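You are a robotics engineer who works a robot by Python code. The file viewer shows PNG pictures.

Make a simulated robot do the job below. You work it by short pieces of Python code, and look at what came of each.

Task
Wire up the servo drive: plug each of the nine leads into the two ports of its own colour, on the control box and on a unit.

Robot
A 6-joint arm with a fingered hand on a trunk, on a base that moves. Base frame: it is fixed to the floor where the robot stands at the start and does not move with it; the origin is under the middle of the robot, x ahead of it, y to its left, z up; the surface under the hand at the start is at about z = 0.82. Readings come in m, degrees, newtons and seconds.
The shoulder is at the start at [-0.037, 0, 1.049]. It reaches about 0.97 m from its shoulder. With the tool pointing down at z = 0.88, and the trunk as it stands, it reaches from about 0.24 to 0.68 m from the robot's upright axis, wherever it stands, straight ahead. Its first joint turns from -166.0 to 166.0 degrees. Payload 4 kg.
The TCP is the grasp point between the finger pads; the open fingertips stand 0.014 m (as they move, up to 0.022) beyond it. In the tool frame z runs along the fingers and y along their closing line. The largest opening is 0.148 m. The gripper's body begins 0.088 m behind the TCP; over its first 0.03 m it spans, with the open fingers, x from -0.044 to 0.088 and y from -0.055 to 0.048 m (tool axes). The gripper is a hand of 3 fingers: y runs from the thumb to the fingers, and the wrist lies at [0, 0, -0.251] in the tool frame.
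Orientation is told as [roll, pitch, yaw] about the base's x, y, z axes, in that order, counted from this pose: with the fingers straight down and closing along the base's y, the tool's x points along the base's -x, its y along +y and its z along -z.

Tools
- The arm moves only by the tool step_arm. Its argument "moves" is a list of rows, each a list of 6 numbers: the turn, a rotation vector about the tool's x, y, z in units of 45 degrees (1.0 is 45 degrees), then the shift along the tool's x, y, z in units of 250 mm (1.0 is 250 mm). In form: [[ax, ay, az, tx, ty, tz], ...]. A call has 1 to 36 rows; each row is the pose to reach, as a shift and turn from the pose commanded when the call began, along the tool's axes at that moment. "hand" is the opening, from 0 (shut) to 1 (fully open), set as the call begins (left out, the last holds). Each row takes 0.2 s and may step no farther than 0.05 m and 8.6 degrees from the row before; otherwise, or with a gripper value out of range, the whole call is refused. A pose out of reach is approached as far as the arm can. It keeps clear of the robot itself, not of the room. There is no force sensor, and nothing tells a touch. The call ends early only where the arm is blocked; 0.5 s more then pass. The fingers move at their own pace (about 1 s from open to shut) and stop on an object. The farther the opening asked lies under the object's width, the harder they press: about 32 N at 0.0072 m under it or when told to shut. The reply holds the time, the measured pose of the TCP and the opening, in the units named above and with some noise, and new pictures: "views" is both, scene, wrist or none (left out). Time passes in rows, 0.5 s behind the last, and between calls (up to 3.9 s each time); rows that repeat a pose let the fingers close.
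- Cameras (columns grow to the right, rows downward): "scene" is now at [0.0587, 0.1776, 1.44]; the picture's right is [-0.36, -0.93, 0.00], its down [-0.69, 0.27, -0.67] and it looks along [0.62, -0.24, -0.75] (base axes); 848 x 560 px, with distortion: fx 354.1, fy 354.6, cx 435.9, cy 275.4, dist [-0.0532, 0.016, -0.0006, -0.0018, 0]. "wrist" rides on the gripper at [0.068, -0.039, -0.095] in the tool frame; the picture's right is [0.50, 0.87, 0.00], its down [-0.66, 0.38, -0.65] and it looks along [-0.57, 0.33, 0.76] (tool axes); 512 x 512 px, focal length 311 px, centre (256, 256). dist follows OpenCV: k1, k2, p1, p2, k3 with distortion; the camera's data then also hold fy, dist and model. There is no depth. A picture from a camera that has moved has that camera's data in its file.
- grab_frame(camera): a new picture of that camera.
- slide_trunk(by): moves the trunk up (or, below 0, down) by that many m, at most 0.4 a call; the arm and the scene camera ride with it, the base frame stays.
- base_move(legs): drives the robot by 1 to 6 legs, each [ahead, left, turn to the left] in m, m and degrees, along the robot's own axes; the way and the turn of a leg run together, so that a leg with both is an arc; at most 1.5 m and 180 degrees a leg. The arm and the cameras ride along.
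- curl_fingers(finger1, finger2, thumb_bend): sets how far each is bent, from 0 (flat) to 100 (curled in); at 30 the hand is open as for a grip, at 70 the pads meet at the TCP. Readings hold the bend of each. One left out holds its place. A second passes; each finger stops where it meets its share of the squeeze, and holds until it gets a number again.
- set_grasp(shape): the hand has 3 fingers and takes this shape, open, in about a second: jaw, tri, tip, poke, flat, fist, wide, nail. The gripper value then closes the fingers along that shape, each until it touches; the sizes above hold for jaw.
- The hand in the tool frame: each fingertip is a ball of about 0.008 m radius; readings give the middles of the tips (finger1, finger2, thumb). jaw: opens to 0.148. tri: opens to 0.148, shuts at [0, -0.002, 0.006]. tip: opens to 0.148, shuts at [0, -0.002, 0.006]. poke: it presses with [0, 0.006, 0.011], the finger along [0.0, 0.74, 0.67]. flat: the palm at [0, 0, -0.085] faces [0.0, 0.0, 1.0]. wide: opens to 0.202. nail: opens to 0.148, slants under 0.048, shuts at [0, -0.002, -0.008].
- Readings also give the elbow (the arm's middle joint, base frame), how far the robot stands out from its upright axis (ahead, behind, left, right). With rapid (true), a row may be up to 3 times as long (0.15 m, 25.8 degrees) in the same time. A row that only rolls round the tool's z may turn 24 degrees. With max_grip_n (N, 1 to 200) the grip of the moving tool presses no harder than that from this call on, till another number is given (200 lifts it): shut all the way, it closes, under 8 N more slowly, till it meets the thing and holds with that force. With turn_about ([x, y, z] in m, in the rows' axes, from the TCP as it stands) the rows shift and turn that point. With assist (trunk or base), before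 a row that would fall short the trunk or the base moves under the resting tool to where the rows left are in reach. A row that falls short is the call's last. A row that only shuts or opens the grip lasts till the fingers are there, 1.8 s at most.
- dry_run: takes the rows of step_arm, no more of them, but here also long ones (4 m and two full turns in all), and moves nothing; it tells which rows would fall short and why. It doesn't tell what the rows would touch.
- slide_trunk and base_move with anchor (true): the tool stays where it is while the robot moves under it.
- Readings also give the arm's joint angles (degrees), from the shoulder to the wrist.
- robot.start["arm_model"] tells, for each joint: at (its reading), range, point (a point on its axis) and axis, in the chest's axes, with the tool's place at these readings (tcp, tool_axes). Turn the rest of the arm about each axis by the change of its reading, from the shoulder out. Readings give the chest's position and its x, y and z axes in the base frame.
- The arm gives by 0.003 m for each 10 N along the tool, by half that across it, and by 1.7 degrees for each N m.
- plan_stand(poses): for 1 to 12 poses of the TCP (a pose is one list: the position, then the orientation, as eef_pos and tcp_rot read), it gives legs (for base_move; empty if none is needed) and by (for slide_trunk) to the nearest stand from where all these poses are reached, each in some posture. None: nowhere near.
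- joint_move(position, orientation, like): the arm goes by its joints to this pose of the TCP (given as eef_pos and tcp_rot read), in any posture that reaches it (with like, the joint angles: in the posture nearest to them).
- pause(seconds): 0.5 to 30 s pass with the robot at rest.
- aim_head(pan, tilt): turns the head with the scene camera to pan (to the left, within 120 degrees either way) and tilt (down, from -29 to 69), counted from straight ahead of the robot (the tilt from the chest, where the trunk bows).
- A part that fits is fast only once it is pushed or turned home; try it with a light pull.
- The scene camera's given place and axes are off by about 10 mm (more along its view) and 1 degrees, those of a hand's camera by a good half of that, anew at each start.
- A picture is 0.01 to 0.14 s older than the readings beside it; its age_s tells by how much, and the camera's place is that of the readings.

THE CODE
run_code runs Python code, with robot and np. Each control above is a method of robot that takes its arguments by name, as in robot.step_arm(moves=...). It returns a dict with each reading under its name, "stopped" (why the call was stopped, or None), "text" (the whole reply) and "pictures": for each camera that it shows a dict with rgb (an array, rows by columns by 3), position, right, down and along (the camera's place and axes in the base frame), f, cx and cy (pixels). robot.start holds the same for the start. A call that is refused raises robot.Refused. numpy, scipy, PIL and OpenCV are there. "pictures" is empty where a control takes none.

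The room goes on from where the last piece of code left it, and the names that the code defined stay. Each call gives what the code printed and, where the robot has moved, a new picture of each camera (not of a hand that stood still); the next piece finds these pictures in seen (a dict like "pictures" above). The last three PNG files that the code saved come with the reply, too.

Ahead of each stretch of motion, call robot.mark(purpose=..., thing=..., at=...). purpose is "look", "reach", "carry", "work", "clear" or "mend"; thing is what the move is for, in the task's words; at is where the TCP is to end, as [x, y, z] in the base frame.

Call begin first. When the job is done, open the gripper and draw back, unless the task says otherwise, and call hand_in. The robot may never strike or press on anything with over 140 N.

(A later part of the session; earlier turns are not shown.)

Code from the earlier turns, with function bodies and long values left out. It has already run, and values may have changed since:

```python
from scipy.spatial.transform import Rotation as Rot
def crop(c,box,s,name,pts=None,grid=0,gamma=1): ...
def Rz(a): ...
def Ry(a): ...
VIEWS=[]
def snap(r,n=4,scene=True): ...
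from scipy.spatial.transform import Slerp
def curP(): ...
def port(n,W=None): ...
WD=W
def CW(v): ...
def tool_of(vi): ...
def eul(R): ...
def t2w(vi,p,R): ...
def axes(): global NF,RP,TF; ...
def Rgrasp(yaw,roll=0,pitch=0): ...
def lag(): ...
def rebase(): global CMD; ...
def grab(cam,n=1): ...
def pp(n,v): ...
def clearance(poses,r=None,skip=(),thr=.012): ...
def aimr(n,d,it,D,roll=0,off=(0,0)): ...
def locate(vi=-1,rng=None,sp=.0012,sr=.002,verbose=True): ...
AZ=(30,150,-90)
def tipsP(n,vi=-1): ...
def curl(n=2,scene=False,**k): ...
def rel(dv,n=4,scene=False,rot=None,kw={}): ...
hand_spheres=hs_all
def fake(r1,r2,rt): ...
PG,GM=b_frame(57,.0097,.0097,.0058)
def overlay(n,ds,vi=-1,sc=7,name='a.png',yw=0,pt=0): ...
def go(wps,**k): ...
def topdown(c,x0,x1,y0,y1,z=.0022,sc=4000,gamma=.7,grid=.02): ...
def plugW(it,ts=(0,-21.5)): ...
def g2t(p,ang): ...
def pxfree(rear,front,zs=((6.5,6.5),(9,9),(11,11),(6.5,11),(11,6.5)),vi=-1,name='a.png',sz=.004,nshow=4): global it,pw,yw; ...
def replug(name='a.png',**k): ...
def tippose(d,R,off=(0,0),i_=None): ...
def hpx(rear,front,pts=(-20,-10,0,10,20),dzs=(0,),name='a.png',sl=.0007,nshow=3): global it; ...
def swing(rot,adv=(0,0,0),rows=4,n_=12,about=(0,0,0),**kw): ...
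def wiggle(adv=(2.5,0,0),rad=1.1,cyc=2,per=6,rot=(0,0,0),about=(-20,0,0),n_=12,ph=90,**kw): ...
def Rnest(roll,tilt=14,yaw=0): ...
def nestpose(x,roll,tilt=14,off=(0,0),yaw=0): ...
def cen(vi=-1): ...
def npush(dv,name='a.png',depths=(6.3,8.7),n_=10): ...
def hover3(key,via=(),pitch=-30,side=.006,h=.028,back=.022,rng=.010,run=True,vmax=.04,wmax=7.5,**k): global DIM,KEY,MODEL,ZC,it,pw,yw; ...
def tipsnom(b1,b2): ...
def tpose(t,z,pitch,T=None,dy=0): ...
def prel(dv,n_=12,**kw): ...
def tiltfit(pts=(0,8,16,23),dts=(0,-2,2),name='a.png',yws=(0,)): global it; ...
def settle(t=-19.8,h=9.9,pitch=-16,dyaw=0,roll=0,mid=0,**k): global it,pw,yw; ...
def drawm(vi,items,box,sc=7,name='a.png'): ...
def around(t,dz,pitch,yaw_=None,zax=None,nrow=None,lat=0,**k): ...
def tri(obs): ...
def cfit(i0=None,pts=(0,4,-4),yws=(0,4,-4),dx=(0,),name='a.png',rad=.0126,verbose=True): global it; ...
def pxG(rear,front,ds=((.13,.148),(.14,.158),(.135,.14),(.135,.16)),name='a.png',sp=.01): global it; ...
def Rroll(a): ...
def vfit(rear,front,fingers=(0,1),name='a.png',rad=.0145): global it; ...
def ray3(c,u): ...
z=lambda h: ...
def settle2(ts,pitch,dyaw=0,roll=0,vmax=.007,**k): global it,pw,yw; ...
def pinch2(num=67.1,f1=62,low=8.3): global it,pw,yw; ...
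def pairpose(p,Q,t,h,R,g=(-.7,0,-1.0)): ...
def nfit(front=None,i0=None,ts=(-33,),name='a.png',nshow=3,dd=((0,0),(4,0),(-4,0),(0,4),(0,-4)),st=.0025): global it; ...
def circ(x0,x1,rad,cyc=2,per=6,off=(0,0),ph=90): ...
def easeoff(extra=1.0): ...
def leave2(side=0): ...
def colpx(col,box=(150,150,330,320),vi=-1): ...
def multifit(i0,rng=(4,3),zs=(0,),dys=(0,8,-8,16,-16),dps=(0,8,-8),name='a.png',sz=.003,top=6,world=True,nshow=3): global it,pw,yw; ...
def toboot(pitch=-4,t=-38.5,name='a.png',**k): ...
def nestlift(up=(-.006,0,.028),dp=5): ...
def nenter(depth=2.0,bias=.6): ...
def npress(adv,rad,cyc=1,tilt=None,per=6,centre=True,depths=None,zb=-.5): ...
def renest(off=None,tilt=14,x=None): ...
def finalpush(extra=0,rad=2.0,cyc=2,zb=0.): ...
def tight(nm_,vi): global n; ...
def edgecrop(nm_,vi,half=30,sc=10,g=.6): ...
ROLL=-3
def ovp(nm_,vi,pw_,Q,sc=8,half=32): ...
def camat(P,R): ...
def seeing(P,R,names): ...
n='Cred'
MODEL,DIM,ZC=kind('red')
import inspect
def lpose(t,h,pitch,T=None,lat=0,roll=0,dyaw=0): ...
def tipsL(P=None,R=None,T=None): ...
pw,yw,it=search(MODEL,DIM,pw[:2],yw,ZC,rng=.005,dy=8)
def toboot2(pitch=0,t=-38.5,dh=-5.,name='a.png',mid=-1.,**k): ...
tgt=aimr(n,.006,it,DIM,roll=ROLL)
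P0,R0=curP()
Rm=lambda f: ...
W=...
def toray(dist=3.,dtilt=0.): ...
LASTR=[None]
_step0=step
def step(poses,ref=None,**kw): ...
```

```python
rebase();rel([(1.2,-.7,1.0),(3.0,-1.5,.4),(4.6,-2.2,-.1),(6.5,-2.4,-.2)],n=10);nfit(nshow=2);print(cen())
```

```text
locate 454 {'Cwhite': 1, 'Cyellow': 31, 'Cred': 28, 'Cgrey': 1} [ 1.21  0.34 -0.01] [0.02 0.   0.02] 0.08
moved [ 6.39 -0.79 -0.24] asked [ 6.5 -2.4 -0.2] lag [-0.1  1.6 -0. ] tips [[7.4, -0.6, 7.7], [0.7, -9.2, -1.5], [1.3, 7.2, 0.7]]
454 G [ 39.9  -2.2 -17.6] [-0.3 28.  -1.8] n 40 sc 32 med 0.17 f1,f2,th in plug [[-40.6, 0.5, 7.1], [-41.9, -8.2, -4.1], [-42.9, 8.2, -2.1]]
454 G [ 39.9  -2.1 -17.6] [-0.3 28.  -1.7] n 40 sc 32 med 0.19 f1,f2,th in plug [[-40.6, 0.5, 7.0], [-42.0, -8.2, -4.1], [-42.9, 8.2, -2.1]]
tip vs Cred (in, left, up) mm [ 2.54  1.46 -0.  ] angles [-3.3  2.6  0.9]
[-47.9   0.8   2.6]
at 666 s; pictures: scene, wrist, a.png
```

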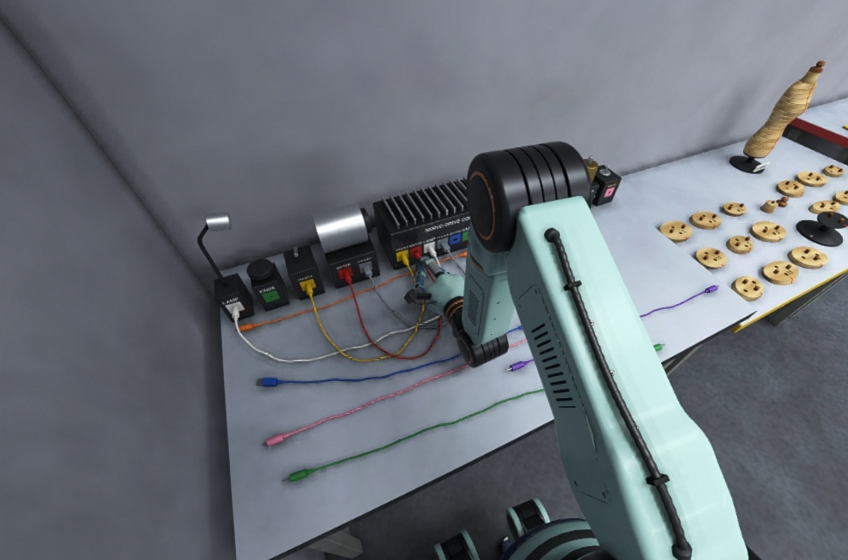

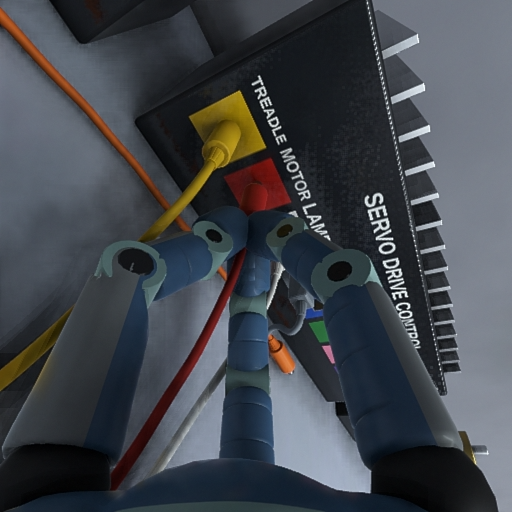

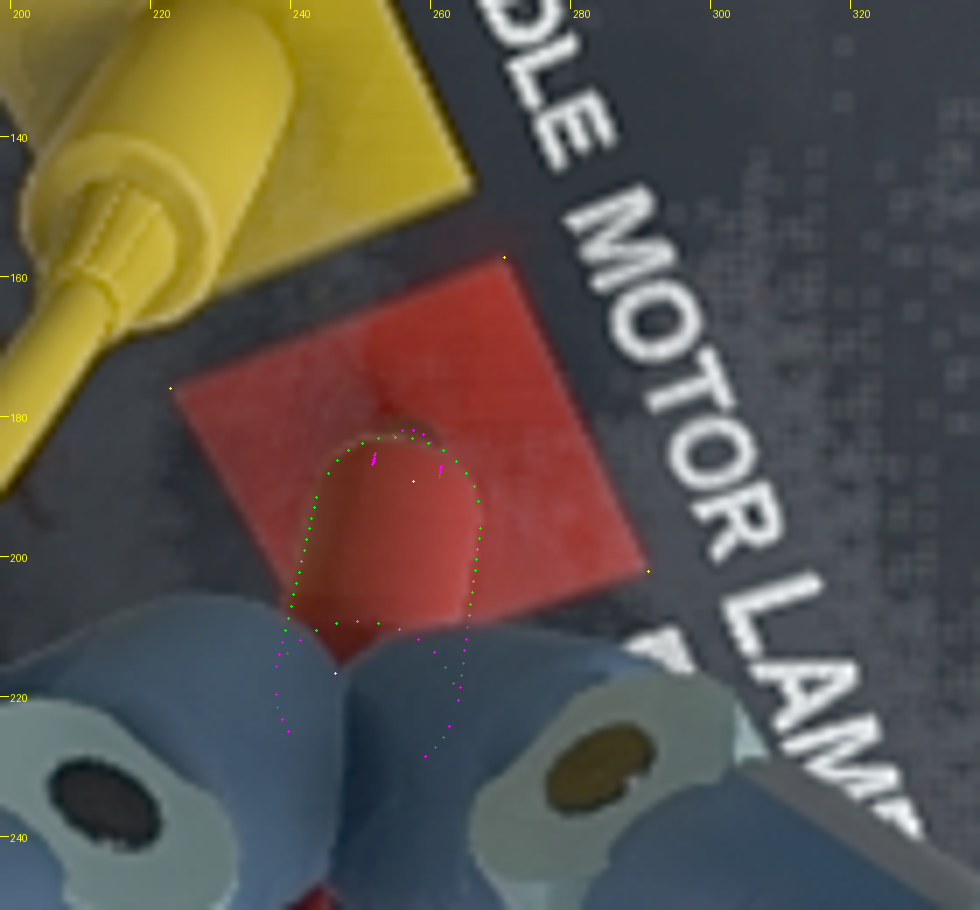

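```python
rebase();rel([(0,-1.6,-.5),(.6,-2.4,-.8),(3,-2.3,-1.0)],n=10);nfit(nshow=2);print(cen())
```

```text
locate 455 {'Cyellow': 31, 'Cred': 30, 'Cblue': 2, 'Cwhite': 2} [0.42 0.33 1.29] [0.03 0.02 0.03] 0.08
moved [ 3.26 -2.46 -1.2 ] asked [ 3.  -2.3 -1. ] lag [ 0.3 -0.2 -0.2] tips [[7.4, -0.6, 7.7], [-0.2, -9.1, -2.3], [1.1, 7.9, 0.1]]
455 G [ 39.7  -4.5 -19.4] [-2.  29.8 -5.4] n 35 sc 28 med 0.18 f1,f2,th in plug [[-41.7, 0.5, 7.4], [-42.6, -8.2, -5.0], [-44.0, 8.8, -2.4]]
455 G [ 41.3  -3.8 -19.5] [-1.4 28.8 -4.1] n 36 sc 25 med 0.25 f1,f2,th in plug [[-42.9, 0.5, 7.4], [-44.2, -8.2, -4.9], [-45.3, 8.8, -2.4]]
tip vs Cred (in, left, up) mm [ 6.47 -3.98 -2.99] angles [-3.5  4.2 -2.5]
[-44.8  -1.4   0.7]
at 667 s; pictures: scene, wrist, a.png
```

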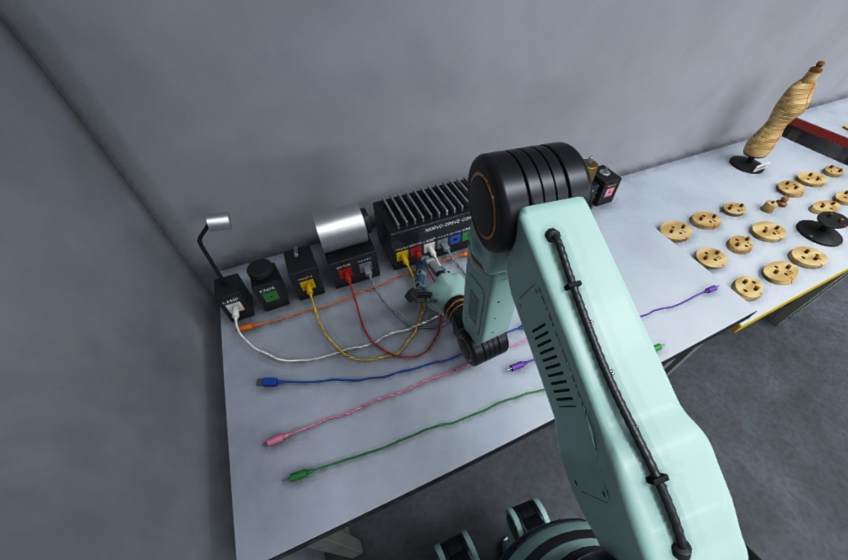

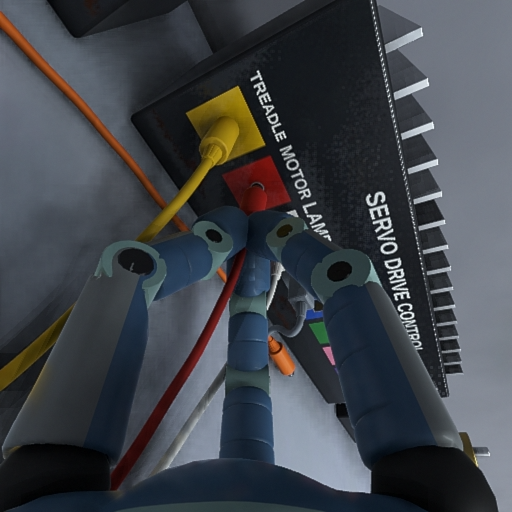

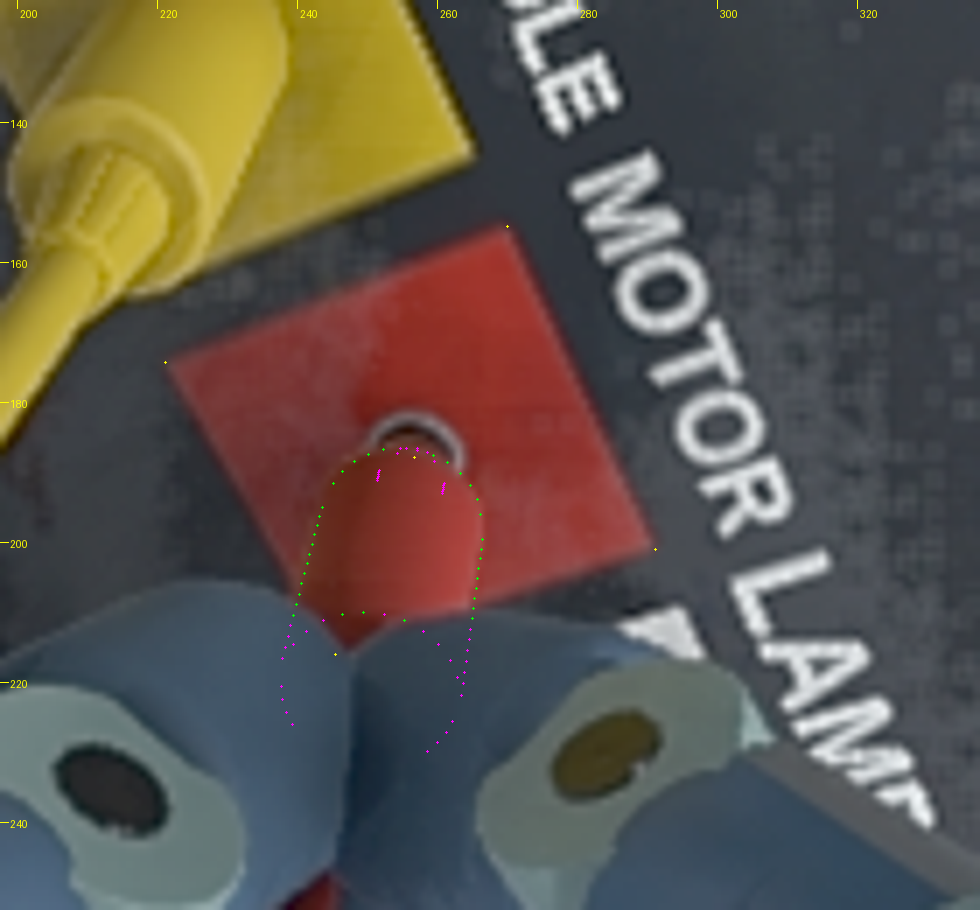

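```python
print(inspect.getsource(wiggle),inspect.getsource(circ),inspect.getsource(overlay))
rebase();rel([(.5,1.2,.2),(2,1.6,.3),(4.5,1.5,.2),(7,1.4,.2)],n=10);print(cen());overlay(n,[0,3,6],sc=7)
```

```text
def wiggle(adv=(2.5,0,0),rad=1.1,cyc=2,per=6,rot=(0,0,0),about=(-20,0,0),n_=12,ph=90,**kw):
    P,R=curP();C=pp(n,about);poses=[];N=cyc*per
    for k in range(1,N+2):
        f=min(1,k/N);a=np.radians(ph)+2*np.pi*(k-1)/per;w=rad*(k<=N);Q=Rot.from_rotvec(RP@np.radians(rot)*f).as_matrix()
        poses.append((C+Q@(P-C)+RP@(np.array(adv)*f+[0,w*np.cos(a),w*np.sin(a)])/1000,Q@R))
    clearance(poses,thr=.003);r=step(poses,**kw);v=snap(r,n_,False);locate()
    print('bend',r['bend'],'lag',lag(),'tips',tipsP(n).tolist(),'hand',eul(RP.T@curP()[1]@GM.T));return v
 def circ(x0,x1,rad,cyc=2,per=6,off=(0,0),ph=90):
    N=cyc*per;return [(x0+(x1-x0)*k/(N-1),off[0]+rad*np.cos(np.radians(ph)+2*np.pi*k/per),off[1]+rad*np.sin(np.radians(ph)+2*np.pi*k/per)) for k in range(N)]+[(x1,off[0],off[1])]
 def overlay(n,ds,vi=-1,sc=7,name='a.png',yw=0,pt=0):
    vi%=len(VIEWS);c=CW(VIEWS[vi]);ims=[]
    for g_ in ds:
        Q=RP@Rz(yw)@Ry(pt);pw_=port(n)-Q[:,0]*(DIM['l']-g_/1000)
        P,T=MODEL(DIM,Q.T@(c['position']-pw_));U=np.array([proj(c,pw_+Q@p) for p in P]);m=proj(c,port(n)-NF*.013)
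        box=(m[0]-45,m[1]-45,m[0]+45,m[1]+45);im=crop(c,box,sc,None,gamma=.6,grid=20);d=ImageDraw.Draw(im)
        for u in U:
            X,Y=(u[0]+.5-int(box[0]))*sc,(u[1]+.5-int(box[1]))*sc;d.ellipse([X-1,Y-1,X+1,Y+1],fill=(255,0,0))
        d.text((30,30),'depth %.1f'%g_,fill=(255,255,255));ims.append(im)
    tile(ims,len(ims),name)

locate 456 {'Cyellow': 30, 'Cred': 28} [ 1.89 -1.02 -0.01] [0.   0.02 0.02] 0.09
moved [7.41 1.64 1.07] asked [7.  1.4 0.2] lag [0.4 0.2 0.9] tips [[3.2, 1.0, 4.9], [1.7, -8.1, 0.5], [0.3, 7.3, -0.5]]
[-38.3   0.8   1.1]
at 668 s; pictures: scene, wrist, a.png
```

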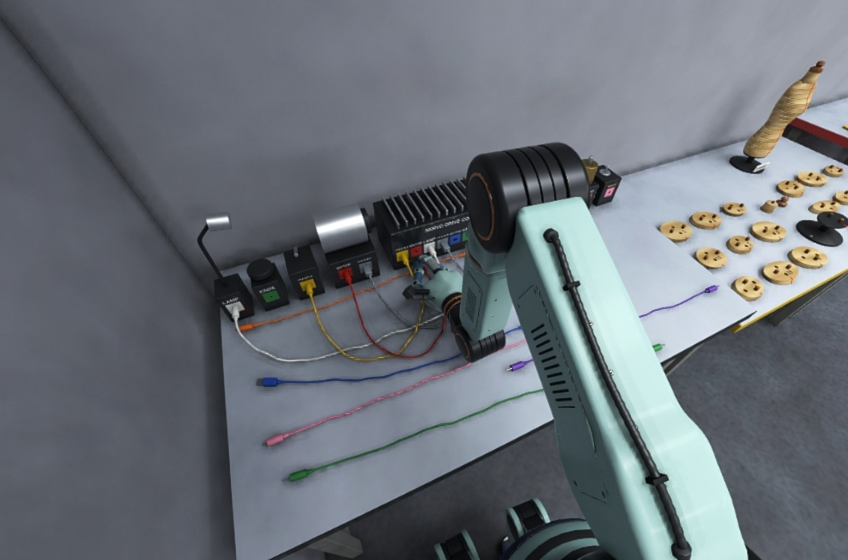

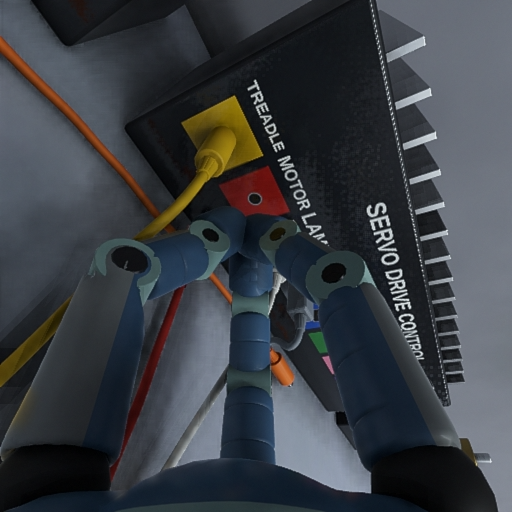

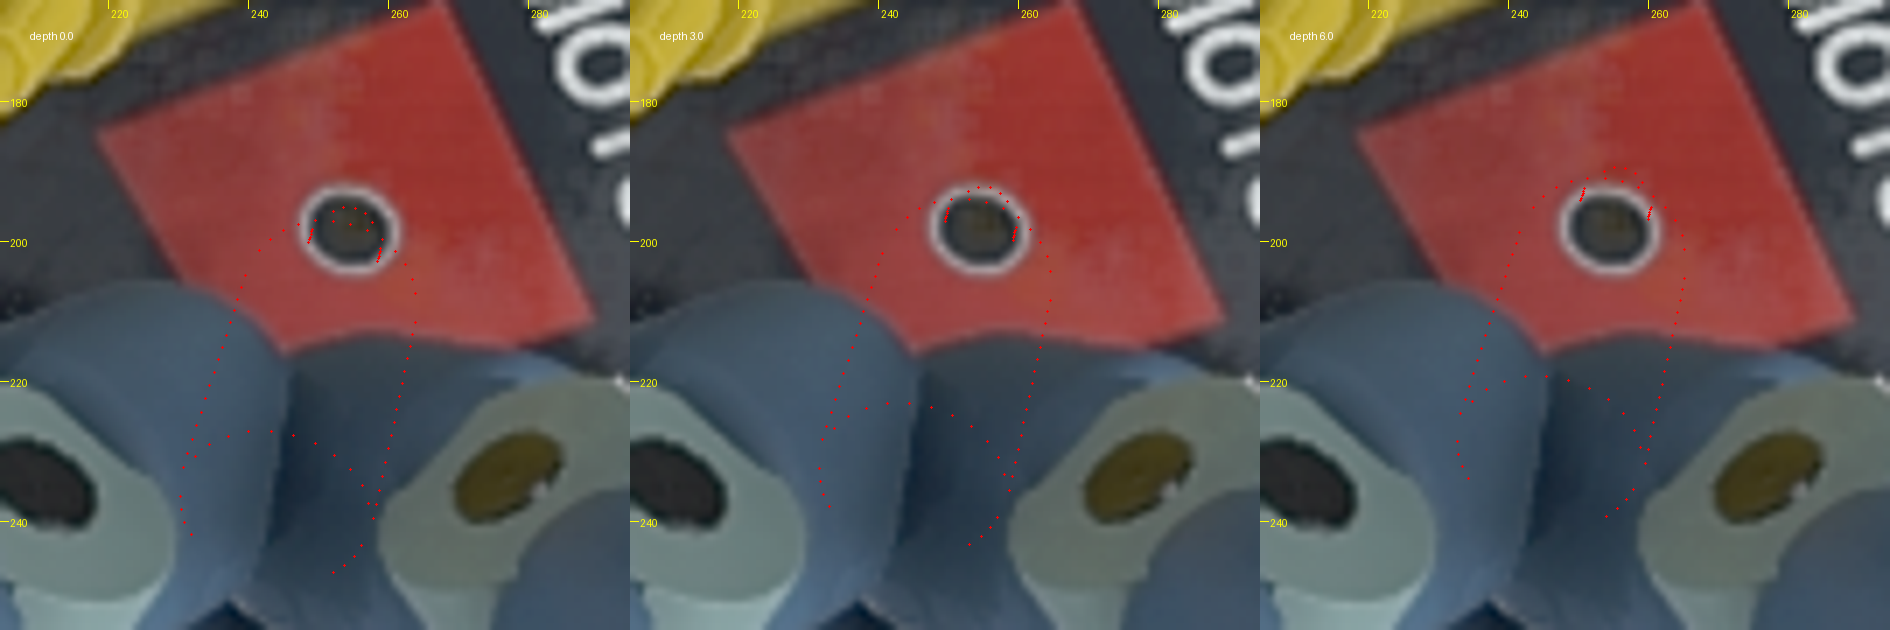

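```python
for i in range(330,len(VIEWS)):
    r=VIEWS[i]['r']
    if min(r['bend'])>=66:
        T=np.array(r['fingertips'])*1000;tp,tR=tool_of(i);W_=tp+T.mean(0)/1000@tR.T;nm=min(WD['s'],key=lambda k:np.linalg.norm(port(k)-W_))
        print(i,r['bend'],'rad',[round(float(T[k]@(Rz(AZ[k])@[1,0,0])),1) for k in range(3)],'z',T[:,2].round(1),'gaps',[round(float(np.linalg.norm(T[a]-T[b])),1) for a,b in((0,1),(0,2),(1,2))],nm,tipsP(nm,i).mean(0).round(1),'tilt',round(33+eul(RP.T@tR@GM.T)[1],0))
s_=grab('scene',8);crop(s_,(340,200,500,360),6,'a.png',gamma=.7)
```

```text
361 [68.0, 67.0, 68.0] rad [13.2, 12.7, 12.3] z [6.1 6.8 5.5] gaps [22.3, 21.8, 22.2] Ugreen [-175.7   31.7  -23.2] tilt 31.0
363 [68.0, 68.0, 72.0] rad [12.2, 11.8, 4.4] z [5.8 6.5 2.4] gaps [22.0, 15.3, 14.6] Uwhite [-30.6  -4.2   3.5] tilt 22.0
364 [68.0, 68.0, 72.0] rad [12.2, 11.8, 4.4] z [5.8 6.5 2.4] gaps [22.0, 15.3, 14.6] Ugreen [-53.2  29.8   5.7] tilt 21.0
372 [70.0, 68.0, 70.0] rad [7.8, 11.2, 8.7] z [6.2 7.2 7.6] gaps [16.3, 14.1, 17.9] Ugreen [-58.   23.  -30.1] tilt 41.0
373 [70.0, 68.0, 70.0] rad [7.8, 11.2, 8.7] z [6.2 7.2 7.6] gaps [16.3, 14.1, 17.9] Ugreen [-102.9    8.9  -30.6] tilt 41.0
374 [68.0, 68.0, 68.0] rad [12.0, 11.8, 10.9] z [6.2 5.6 4.7] gaps [20.4, 20.4, 19.4] Ugreen [-103.7    8.9  -29.2] tilt 41.0
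375 [68.0, 68.0, 68.0] rad [12.0, 11.8, 10.9] z [6.2 5.6 4.7] gaps [20.4, 20.4, 19.4] Ugreen [-84.7  13.6 -26.1] tilt 33.0
386 [69.0, 69.0, 70.0] rad [9.4, 9.7, 8.9] z [7.  7.4 6. ] gaps [16.3, 15.6, 16.5] Ugreen [-45.8   4.3 -31.3] tilt 35.0
387 [69.0, 69.0, 69.0] rad [9.7, 9.4, 8.9] z [7.  5.8 5.6] gaps [15.9, 16.8, 15.9] Ugreen [-58.9   8.4  -4.8] tilt 30.0
388 [69.0, 69.0, 69.0] rad [9.1, 9.4, 8.9] z [6.7 5.8 5.6] gaps [15.7, 15.9, 15.9] Uwhite [-47.6  -0.6  -1.5] tilt 24.0
389 [69.0, 69.0, 69.0] rad [9.1, 9.4, 8.9] z [6.7 5.8 5.6] gaps [15.7, 15.9, 15.9] Uwhite [-42.6  -0.8   0.1] tilt 24.0
390 [70.0, 69.0, 70.0] rad [6.7, 9.5, 7.3] z [4.7 6.4 6.7] gaps [13.6, 12.7, 14.8] Uwhite [-39.7  -1.2   0.9] tilt 20.0
391 [71.0, 68.0, 68.0] rad [8.1, 12.7, 7.6] z [4.1 6.4 4.6] gaps [17.0, 14.2, 18.4] Uwhite [-28.6  -1.9  -1. ] tilt 17.0
394 [70.0, 68.0, 70.0] rad [8.5, 10.5, 8.1] z [4.2 6.8 6.1] gaps [15.9, 14.8, 16.6] Uwhite [-39.3  -1.2  -1. ] tilt 17.0
395 [73.0, 67.0, 68.0] rad [1.9, 12.3, 8.3] z [3.3 7.6 5. ] gaps [14.7, 9.4, 17.4] Uwhite [-32.1   1.5   0.9] tilt 17.0
396 [68.0, 70.0, 70.0] rad [11.6, 7.6, 11.9] z [6.2 6.2 7.2] gaps [16.0, 20.0, 18.7] Uwhite [-32.4   0.7   1.3] tilt 17.0
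409 [71.0, 69.0, 70.0] rad [5.9, 7.9, 8.8] z [4.9 6.3 6.3] gaps [11.4, 13.1, 15.0] Cgrey [-174.    -5.4  -31. ] tilt 37.0
410 [69.0, 69.0, 69.0] rad [8.5, 9.6, 8.7] z [6.9 6.  4.7] gaps [15.7, 15.0, 15.9] Cgrey [-169.7   -1.1   -1.5] tilt 32.0
411 [69.0, 70.0, 69.0] rad [8.5, 9.1, 8.7] z [6.9 6.3 4.7] gaps [15.0, 15.0, 15.8] Ured [-52.2   2.4  -1.2] tilt 24.0
412 [70.0, 68.0, 70.0] rad [9.1, 10.3, 8.6] z [4.5 7.  7.1] gaps [16.8, 15.7, 16.3] Ured [-44.   -2.3  -0.6] tilt 23.0
413 [69.0, 69.0, 70.0] rad [9.0, 9.8, 8.6] z [6.9 6.  7.1] gaps [17.0, 14.6, 16.2] Ured [-35.5   2.   -0.1] tilt 17.0
414 [69.0, 69.0, 69.0] rad [9.9, 9.5, 10.1] z [6.9 7.7 6.1] gaps [18.5, 16.0, 16.7] Ured [-32.   -0.7  -1.3] tilt 17.0
415 [69.0, 68.0, 70.0] rad [9.7, 10.8, 9.5] z [7.5 6.5 5.8] gaps [18.4, 16.0, 18.0] Ured [-29.5  -1.9   2.2] tilt 11.0
416 [68.0, 67.0, 70.0] rad [9.7, 13.7, 4.4] z [6.3 5.9 4.6] gaps [18.8, 11.9, 19.0] Ured [-32.1  -4.6   4.4] tilt 11.0
419 [70.0, 69.0, 70.0] rad [9.3, 10.0, 8.3] z [5.7 5.2 6. ] gaps [16.7, 15.0, 16.3] Ured [-38.3   0.1  -1.2] tilt 14.0
420 [72.0, 69.0, 69.0] rad [4.4, 10.3, 9.8] z [2.2 5.8 5.8] gaps [13.2, 13.4, 17.8] Ured [-32.9  -0.5  -0.5] tilt 14.0
421 [73.0, 69.0, 70.0] rad [3.5, 9.9, 9.4] z [2.4 6.5 6.7] gaps [12.3, 12.5, 18.3] Ured [-31.9  -0.4  -0.6] tilt 14.0
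422 [73.0, 68.0, 70.0] rad [2.5, 10.1, 8.6] z [1.8 6.2 6.6] gaps [12.7, 10.7, 17.4] Ured [-32.   -0.1   2. ] tilt 14.0
423 [72.0, 69.0, 70.0] rad [5.5, 9.3, 8.1] z [3.3 6.3 6.2] gaps [11.5, 13.0, 17.4] Ured [-32.8  -0.7   1.2] tilt 14.0
426 [69.0, 69.0, 70.0] rad [9.4, 9.3, 7.7] z [6.  7.1 6.2] gaps [16.0, 14.8, 15.0] Ured [-39.4  -1.8  -0.2] tilt 8.0
427 [71.0, 68.0, 69.0] rad [5.8, 10.6, 11.0] z [5.9 7.2 6.2] gaps [16.8, 13.3, 17.7] Ured [-31.    1.2   1.1] tilt 8.0
428 [69.0, 68.0, 70.0] rad [10.9, 11.0, 5.7] z [5.1 6.8 5.9] gaps [16.5, 14.8, 16.6] Ured [-32.   -1.3   2.7] tilt 8.0
450 [66.0, 69.0, 70.0] rad [11.9, 8.8, 9.4] z [9.  7.3 5.3] gaps [17.8, 18.3, 16.7] Cgreen [-268.5   15.8  -23.6] tilt 33.0
451 [71.0, 68.0, 70.0] rad [5.6, 10.8, 8.7] z [7.8 7.2 6.6] gaps [14.2, 12.6, 17.2] Cblue [-268.1  -14.1   -0.4] tilt 27.0
452 [71.0, 68.0, 70.0] rad [5.6, 10.8, 8.0] z [7.8 7.2 6.5] gaps [14.2, 12.1, 16.5] Cred [-55.3  -2.1   0.6] tilt 10.0
453 [71.0, 68.0, 70.0] rad [5.6, 10.8, 8.0] z [7.8 7.2 6.5] gaps [14.2, 12.1, 16.5] Cred [-54.3   1.6   2.8] tilt 8.0
454 [71.0, 68.0, 70.0] rad [5.6, 10.8, 8.0] z [7.8 7.2 6.5] gaps [14.2, 12.1, 16.5] Cred [-47.9   0.8   2.6] tilt 8.0
455 [71.0, 68.0, 70.0] rad [5.6, 11.3, 8.9] z [7.8 6.9 6.7] gaps [15.2, 13.0, 17.2] Cred [-44.8  -1.4   0.7] tilt 8.0
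456 [72.0, 69.0, 70.0] rad [1.0, 8.8, 8.9] z [5.8 7.  6.3] gaps [10.3, 8.8, 15.6] Cred [-38.3   0.8   1.1] tilt 8.0
at 668 s; pictures: a.png
```

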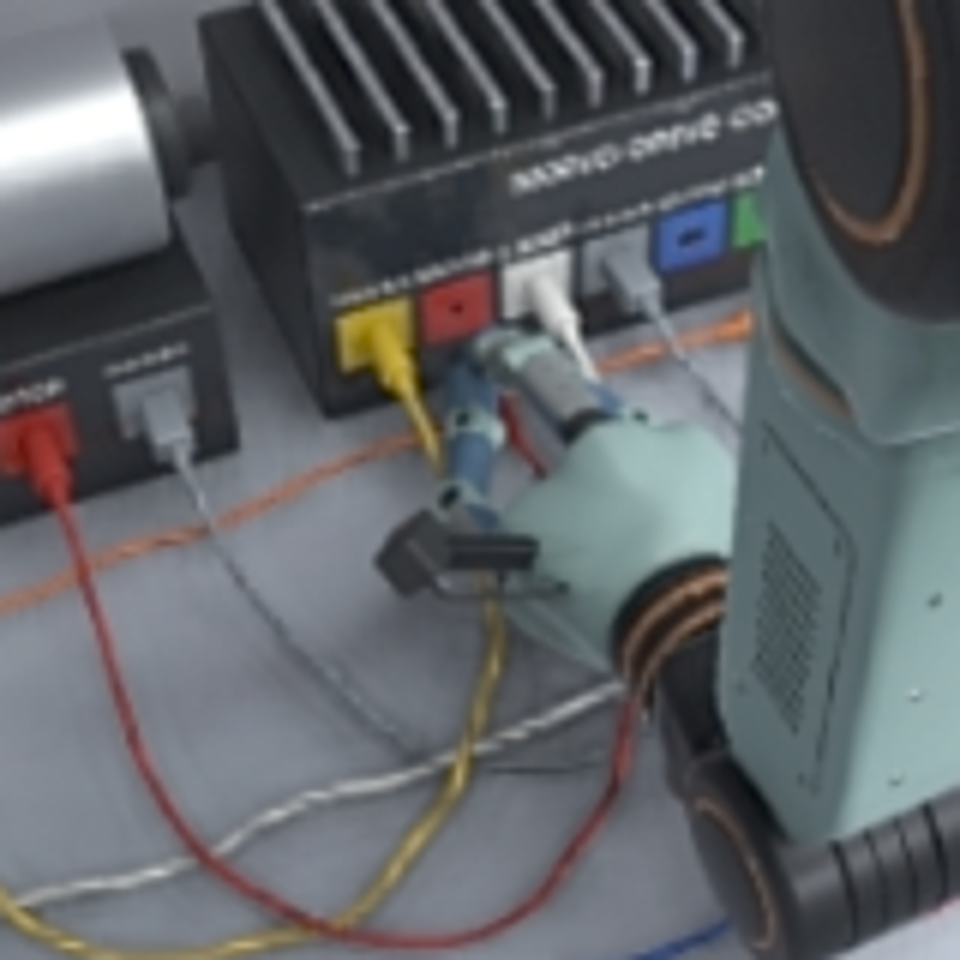

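```python
rebase();P0,R0=curP();R1=Rgrasp(2.7,0,-4);P1=pp(n,(-62,0,0))
robot.mark(purpose='mend',thing='red lead plug',at=[float(x) for x in P1])
go([(P0+RP@[-.012,0,.004],Slerp([0,1],Rot.from_matrix([R0,R1]))(.4).as_matrix()),(P1,R1)],vmax=.012,n=2,scene=False,usecmd=False)
curl(finger1=62,finger2=65.5,thumb_bend=65.5,n=10)
topdown(CW(VIEWS[-1]),.70,.83,.01,.13,z=.006,sc=7000,grid=.01).save('b.png')
crop(CW(VIEWS[-1]),(130,110,330,310),5,'a.png',gamma=.6,grid=20)
```

```text
clearance mm: {'Cyellow': (9.9, 'thdip', 0), 'Cwhite': (5.5, 'f2dip', 0)}
7 rows; q min [  3.  34. 119. -10. -79.  57.] max [  5.  51. 122.  -8. -37.  64.] err 0.0
locate 457 {'Cwhite': 29, 'Cyellow': 27, 'Cred': 32, 'Cgrey': 11} [1.21 0.52 1.37] [0.04 0.04 0.04] 0.06
miss mm [-0.7 -0.1 -0.6] deg [ 0.3 -0.3 -0.4] lag [-0.7 -0.1 -0.6] bend [72.0, 69.0, 70.0] tips [[3.2, 1.0, 4.9], [-0.3, -8.6, -0.8], [0.3, 7.3, -0.5]]
locate 458 {'Cyellow': 27, 'Cred': 32, 'Cwhite': 12} [1.23 0.54 1.44] [0.03 0.03 0.05] 0.05
bend [63.0, 65.0, 66.0] tips [[14.3, -0.2, 22.5], [-1.5, -14.0, -2.8], [-1.3, 14.9, -2.1]] lag [-0.5 -0.3 -0.5]
at 671 s; pictures: scene, wrist, b.png, a.png
```

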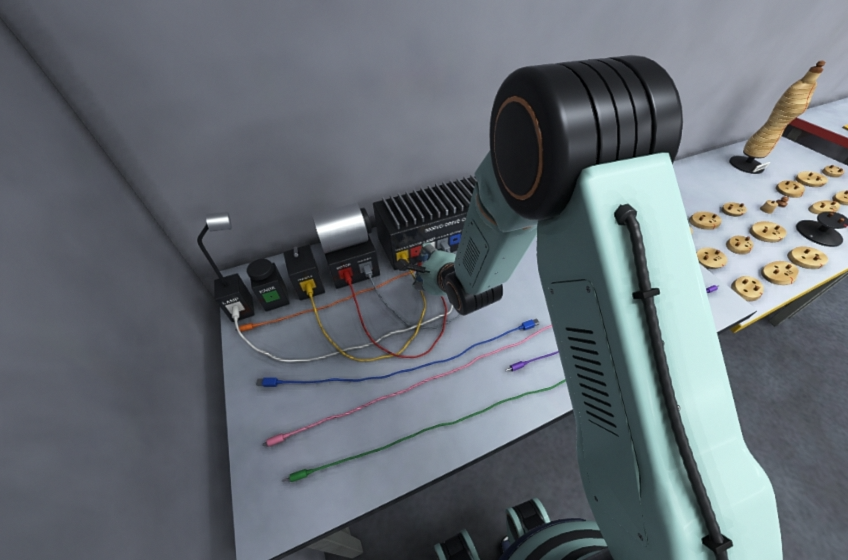

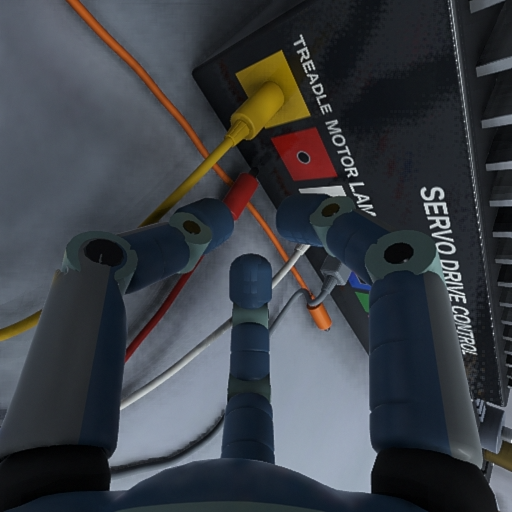

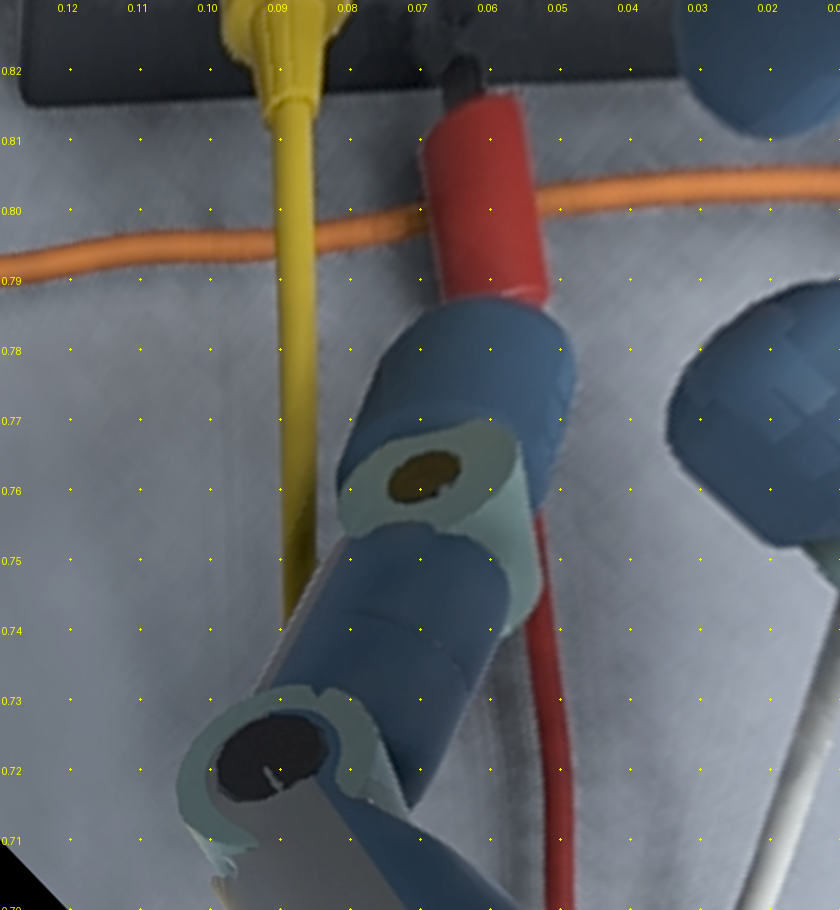

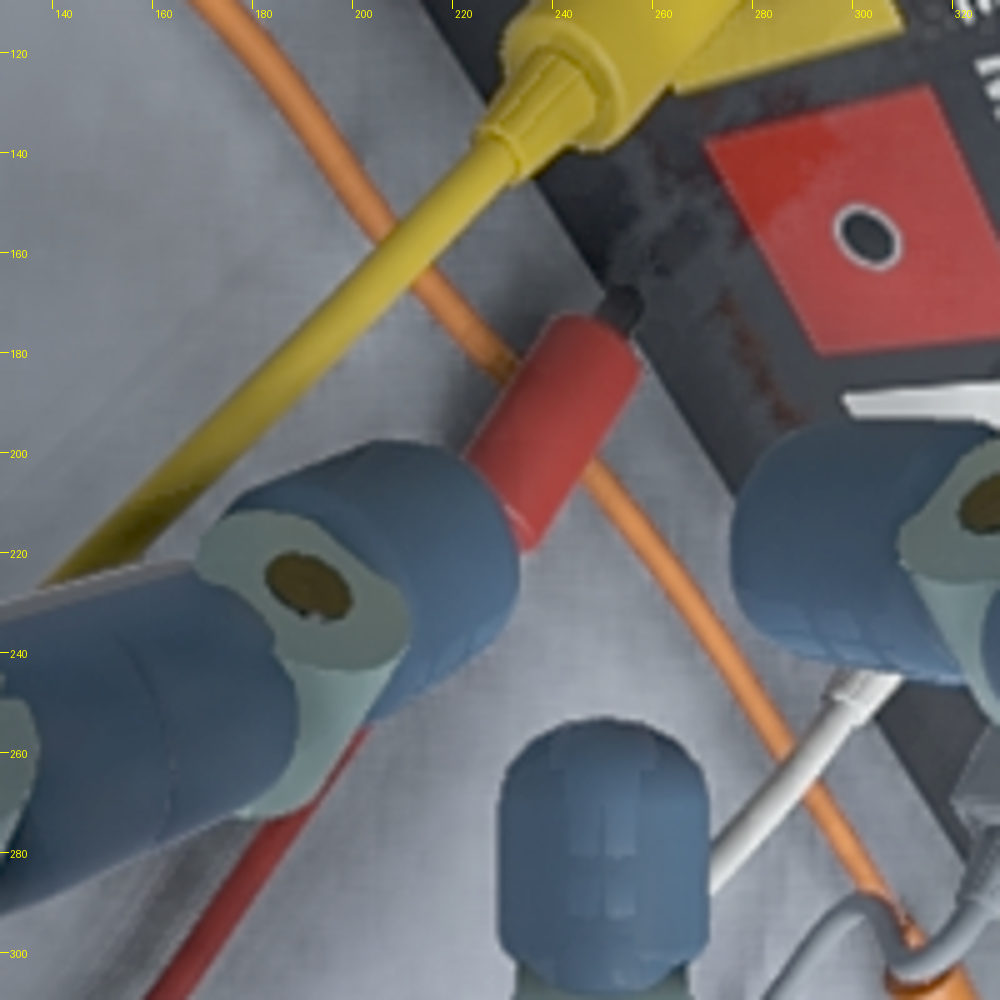

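```python
pxfree((228.5,210),(248,180.5),zs=((11,11),(9,12),(12,9),(7,13),(13,7)))
T_=np.array(VIEWS[-1]['r']['fingertips'])
p,Q=t2w(it['vi'],it['p'],it['R'])
for pt in (-4,2,6):
    P,R=pairpose(p,Q,-41,8.5,Rgrasp(eul(Q)[2],0,pt));C,rad,nm=hand_spheres(fake(17,12,12));Wd=P+(C-PG)@R.T
    print(pt,[(a,((w-port(n))@RP*1000).round(0).tolist()) for a,w in zip(nm,Wd) if a in('f2dip','f2pip','f2prox','thdip','thpip','thprox','cam')]);clearance([(P,R)],r=fake(17,12,12))
```

```text
55 0.1 axis [[809.1, 64.8, 9.2], [783.5, 60.6, 8.7]] [ 0.3 -1.1  9.4] tips h [66.2 41.9 42.6]
55 0.11 axis [[809.0, 64.9, 9.3], [783.3, 60.7, 8.9]] [-0.  -1.1  9.4] tips h [66.2 41.9 42.6]
55 0.11 axis [[808.9, 65.0, 9.4], [783.3, 60.7, 8.9]] [ 0.3 -1.1  9.5] tips h [66.2 41.9 42.6]
54 0.11 axis [[808.8, 65.0, 9.5], [783.2, 60.7, 8.9]] [ 1.4 -1.3  9.6] tips h [66.2 41.9 42.6]
458 G [ 53.5  -1.6 -32.1] [-0.5 -4.7  7.1] n 62 sc 55 med 0.1 f1,f2,th in plug [[-34.1, 5.8, 57.6], [-53.5, -5.8, 33.8], [-49.7, 22.9, 34.4]]
-4 [('f2dip', [-68.0, -34.0, -33.0]), ('f2pip', [-94.0, -51.0, -22.0]), ('f2prox', [-114.0, -51.0, -5.0]), ('thdip', [-73.0, 16.0, -33.0]), ('thpip', [-103.0, 26.0, -22.0]), ('thprox', [-122.0, 21.0, -5.0]), ('cam', [-119.0, 57.0, 67.0]), ('cam', [-146.0, 43.0, 81.0])]
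clearance mm: {'table': (0.4, 'f2tip', 0)}
2 [('f2dip', [-68.0, -34.0, -35.0]), ('f2pip', [-95.0, -51.0, -27.0]), ('f2prox', [-117.0, -51.0, -12.0]), ('thdip', [-74.0, 16.0, -35.0]), ('thpip', [-105.0, 26.0, -27.0]), ('thprox', [-125.0, 21.0, -12.0]), ('cam', [-129.0, 55.0, 60.0]), ('cam', [-158.0, 41.0, 71.0])]
clearance mm: {'table': (0.0, 'f2dip', 0)}
6 [('f2dip', [-68.0, -34.0, -36.0]), ('f2pip', [-96.0, -51.0, -30.0]), ('f2prox', [-118.0, -51.0, -17.0]), ('thdip', [-74.0, 16.0, -36.0]), ('thpip', [-105.0, 26.0, -30.0]), ('thprox', [-127.0, 21.0, -17.0]), ('cam', [-136.0, 55.0, 55.0]), ('cam', [-165.0, 40.0, 63.0])]
clearance mm: {'table': (-1.3, 'f2dip', 0)}
at 671 s; pictures: a.png
```

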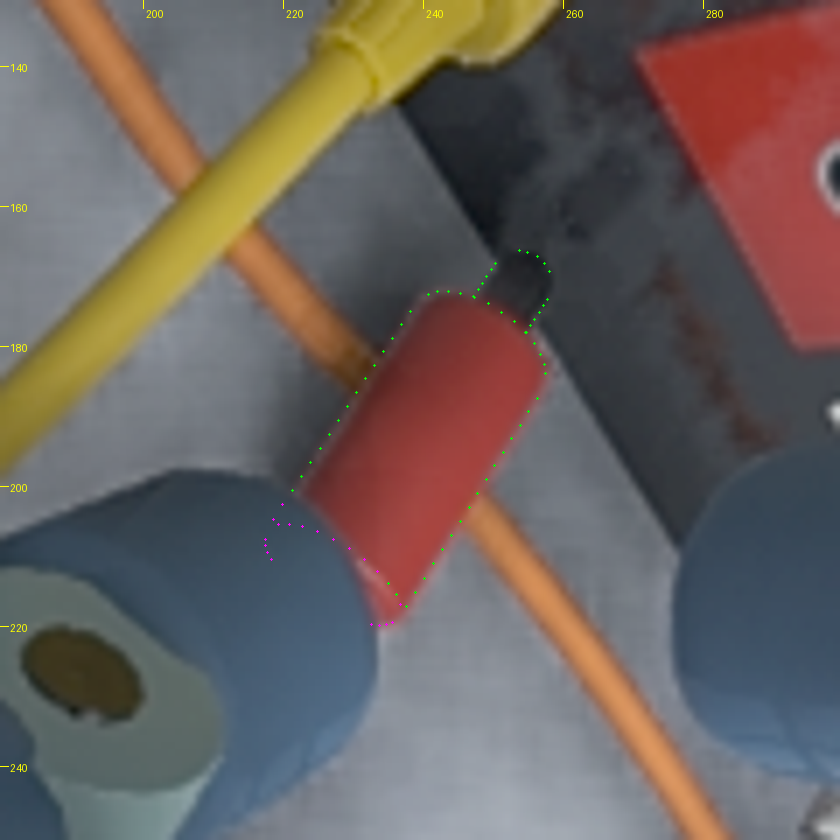

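```python
rebase();R1=Rgrasp(5,0,-2);P0,R0=curP();g=(-1.4,0,-2.4)
Pa=pairpose(p,Q,-45,24,R1,g=g)[0];Pb=pairpose(p,Q,-41.5,11.5,R1,g=g)[0]
robot.mark(purpose='reach',thing='red lead plug',at=[float(x) for x in Pb])
go([(Pa,R1),(Pb,R1)],vmax=.008,n=2,scene=False,usecmd=False)
curl(finger1=64,finger2=67.6,thumb_bend=67.6,n=10);multifit(it,rng=(2,1.5),zs=(0,1.5),dys=(0,4,-4),dps=(0,4,-4),nshow=3)
```

```text
clearance mm: {'table': (3.1, 'f2tip', 6)}
7 rows; q min [  3.  35. 117. -14. -42.  64.] max [  5.  41. 120.  -9. -37.  65.] err 0.0
locate 459 {'Cyellow': 27, 'Cred': 31, 'Cwhite': 12} [ 0.8   0.48 -0.77] [ 0.03 -0.03  0.03] 0.07
miss mm [1.1 0.6 0.7] deg [-0.3  0.1  0.2] lag [1.1 0.6 0.7] bend [62.0, 66.0, 66.0] tips [[14.3, -0.2, 22.5], [-1.5, -14.4, -0.5], [-1.3, 14.9, -2.1]]
locate 460 {'Cyellow': 23, 'Cred': 31, 'Cwhite': 14} [ 0.9   0.44 -0.76] [ 0.03 -0.03  0.03] 0.07
bend [64.0, 67.0, 67.0] tips [[12.5, -0.7, 20.3], [0.2, -12.8, -0.7], [-1.5, 12.1, -2.1]] lag [1.  0.4 0.3]
58 0.15 axis [[809.9, 64.4, 8.7], [792.2, 61.2, 8.0], [775.5, 58.2, 7.3]] [ 0.3 -2.1 10.2] tips h [34.  13.5 12.1]
57 0.14 axis [[809.8, 64.5, 8.7], [792.1, 61.3, 8.1], [775.4, 58.3, 7.5]] [ 0.2 -2.1 10.2] tips h [34.  13.5 12.1]
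57 0.15 axis [[809.7, 64.6, 8.9], [792.0, 61.4, 8.2], [775.3, 58.4, 7.6]] [ 0.3 -2.  10.1] tips h [34.  13.5 12.1]
460 G [39.9  2.2 -4. ] [ 0.3 -4.3  5. ] n 71 sc 58 med 0.15 f1,f2,th in plug [[-25.7, -0.3, 26.3], [-40.5, -11.4, 6.4], [-40.1, 13.5, 4.8]]
at 673 s; pictures: scene, wrist, a.png
```

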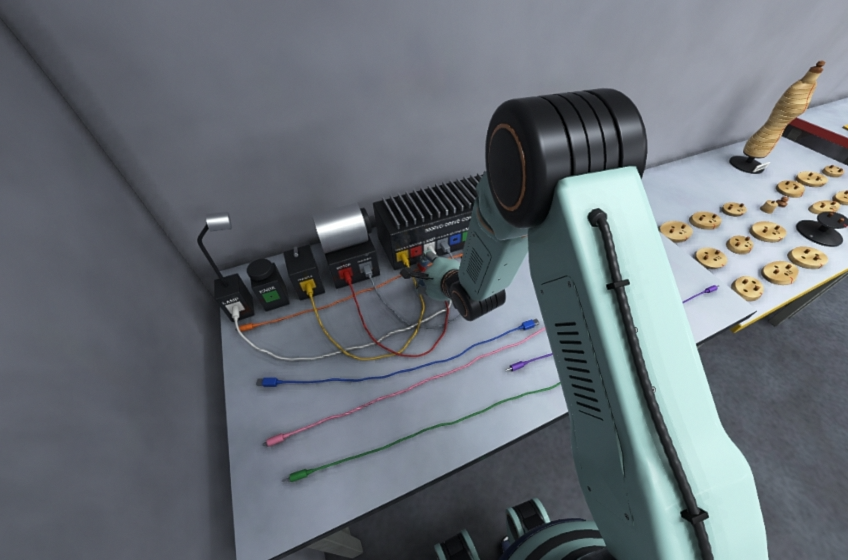

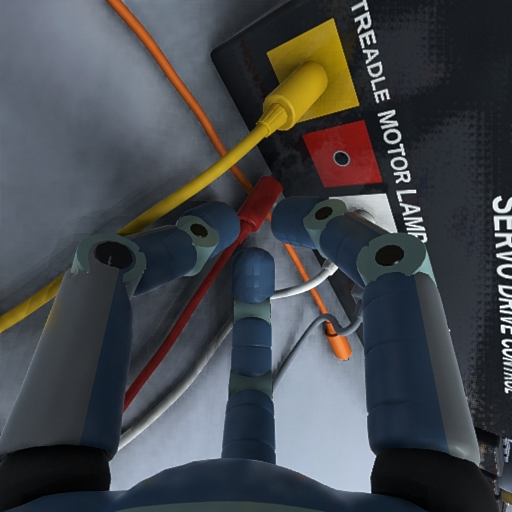

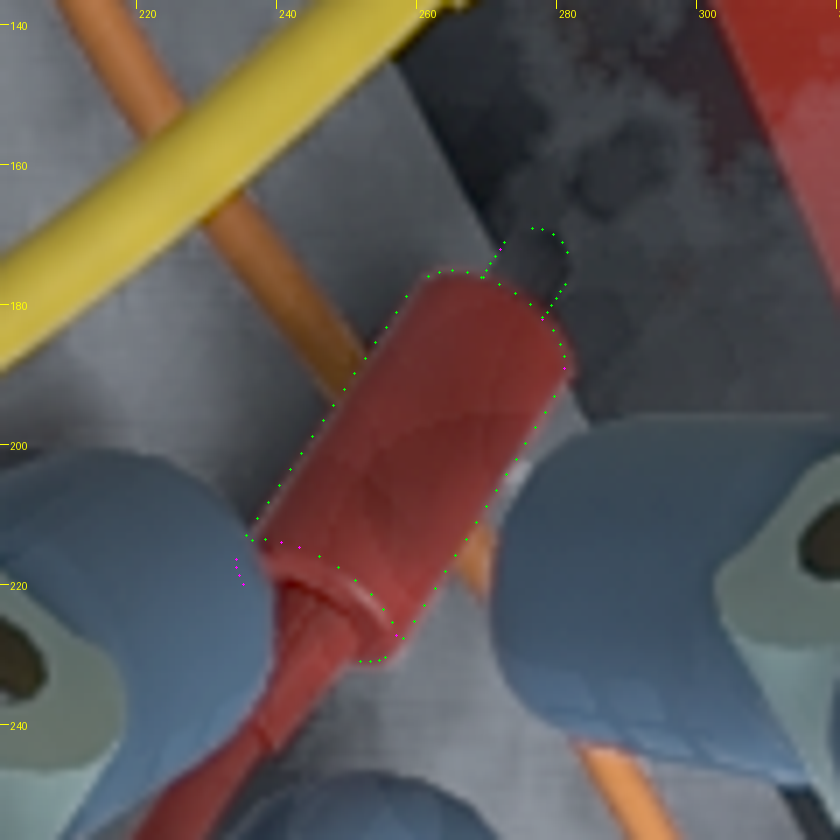

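```python
rebase();prel([(.6,-.3,-2),(1.2,-.5,-4.6)],n_=10)
multifit(it,rng=(2,1.5),dys=(0,4,-4),dps=(0,4,-4),nshow=1,name='b.png');print(lag())
```

```text
moved [ 0.6 -0.3 -4.1] asked [ 1.2 -0.5 -4.6] h [30.  11.7  9. ]
50 0.15 axis [[810.1, 64.2, 8.3], [792.6, 60.5, 6.9], [776.0, 56.9, 5.5]] [ 0.3 -4.6 12.1] tips h [30.  11.7  9. ]
461 G [39.3  2.2 -0.4] [ 0.3 -6.6  6.8] n 60 sc 50 med 0.15 f1,f2,th in plug [[-24.4, 0.4, 23.6], [-41.2, -8.9, 6.7], [-38.3, 13.5, 3.8]]
[-0.6  0.1  0.5]
at 674 s; pictures: scene, wrist, b.png
```

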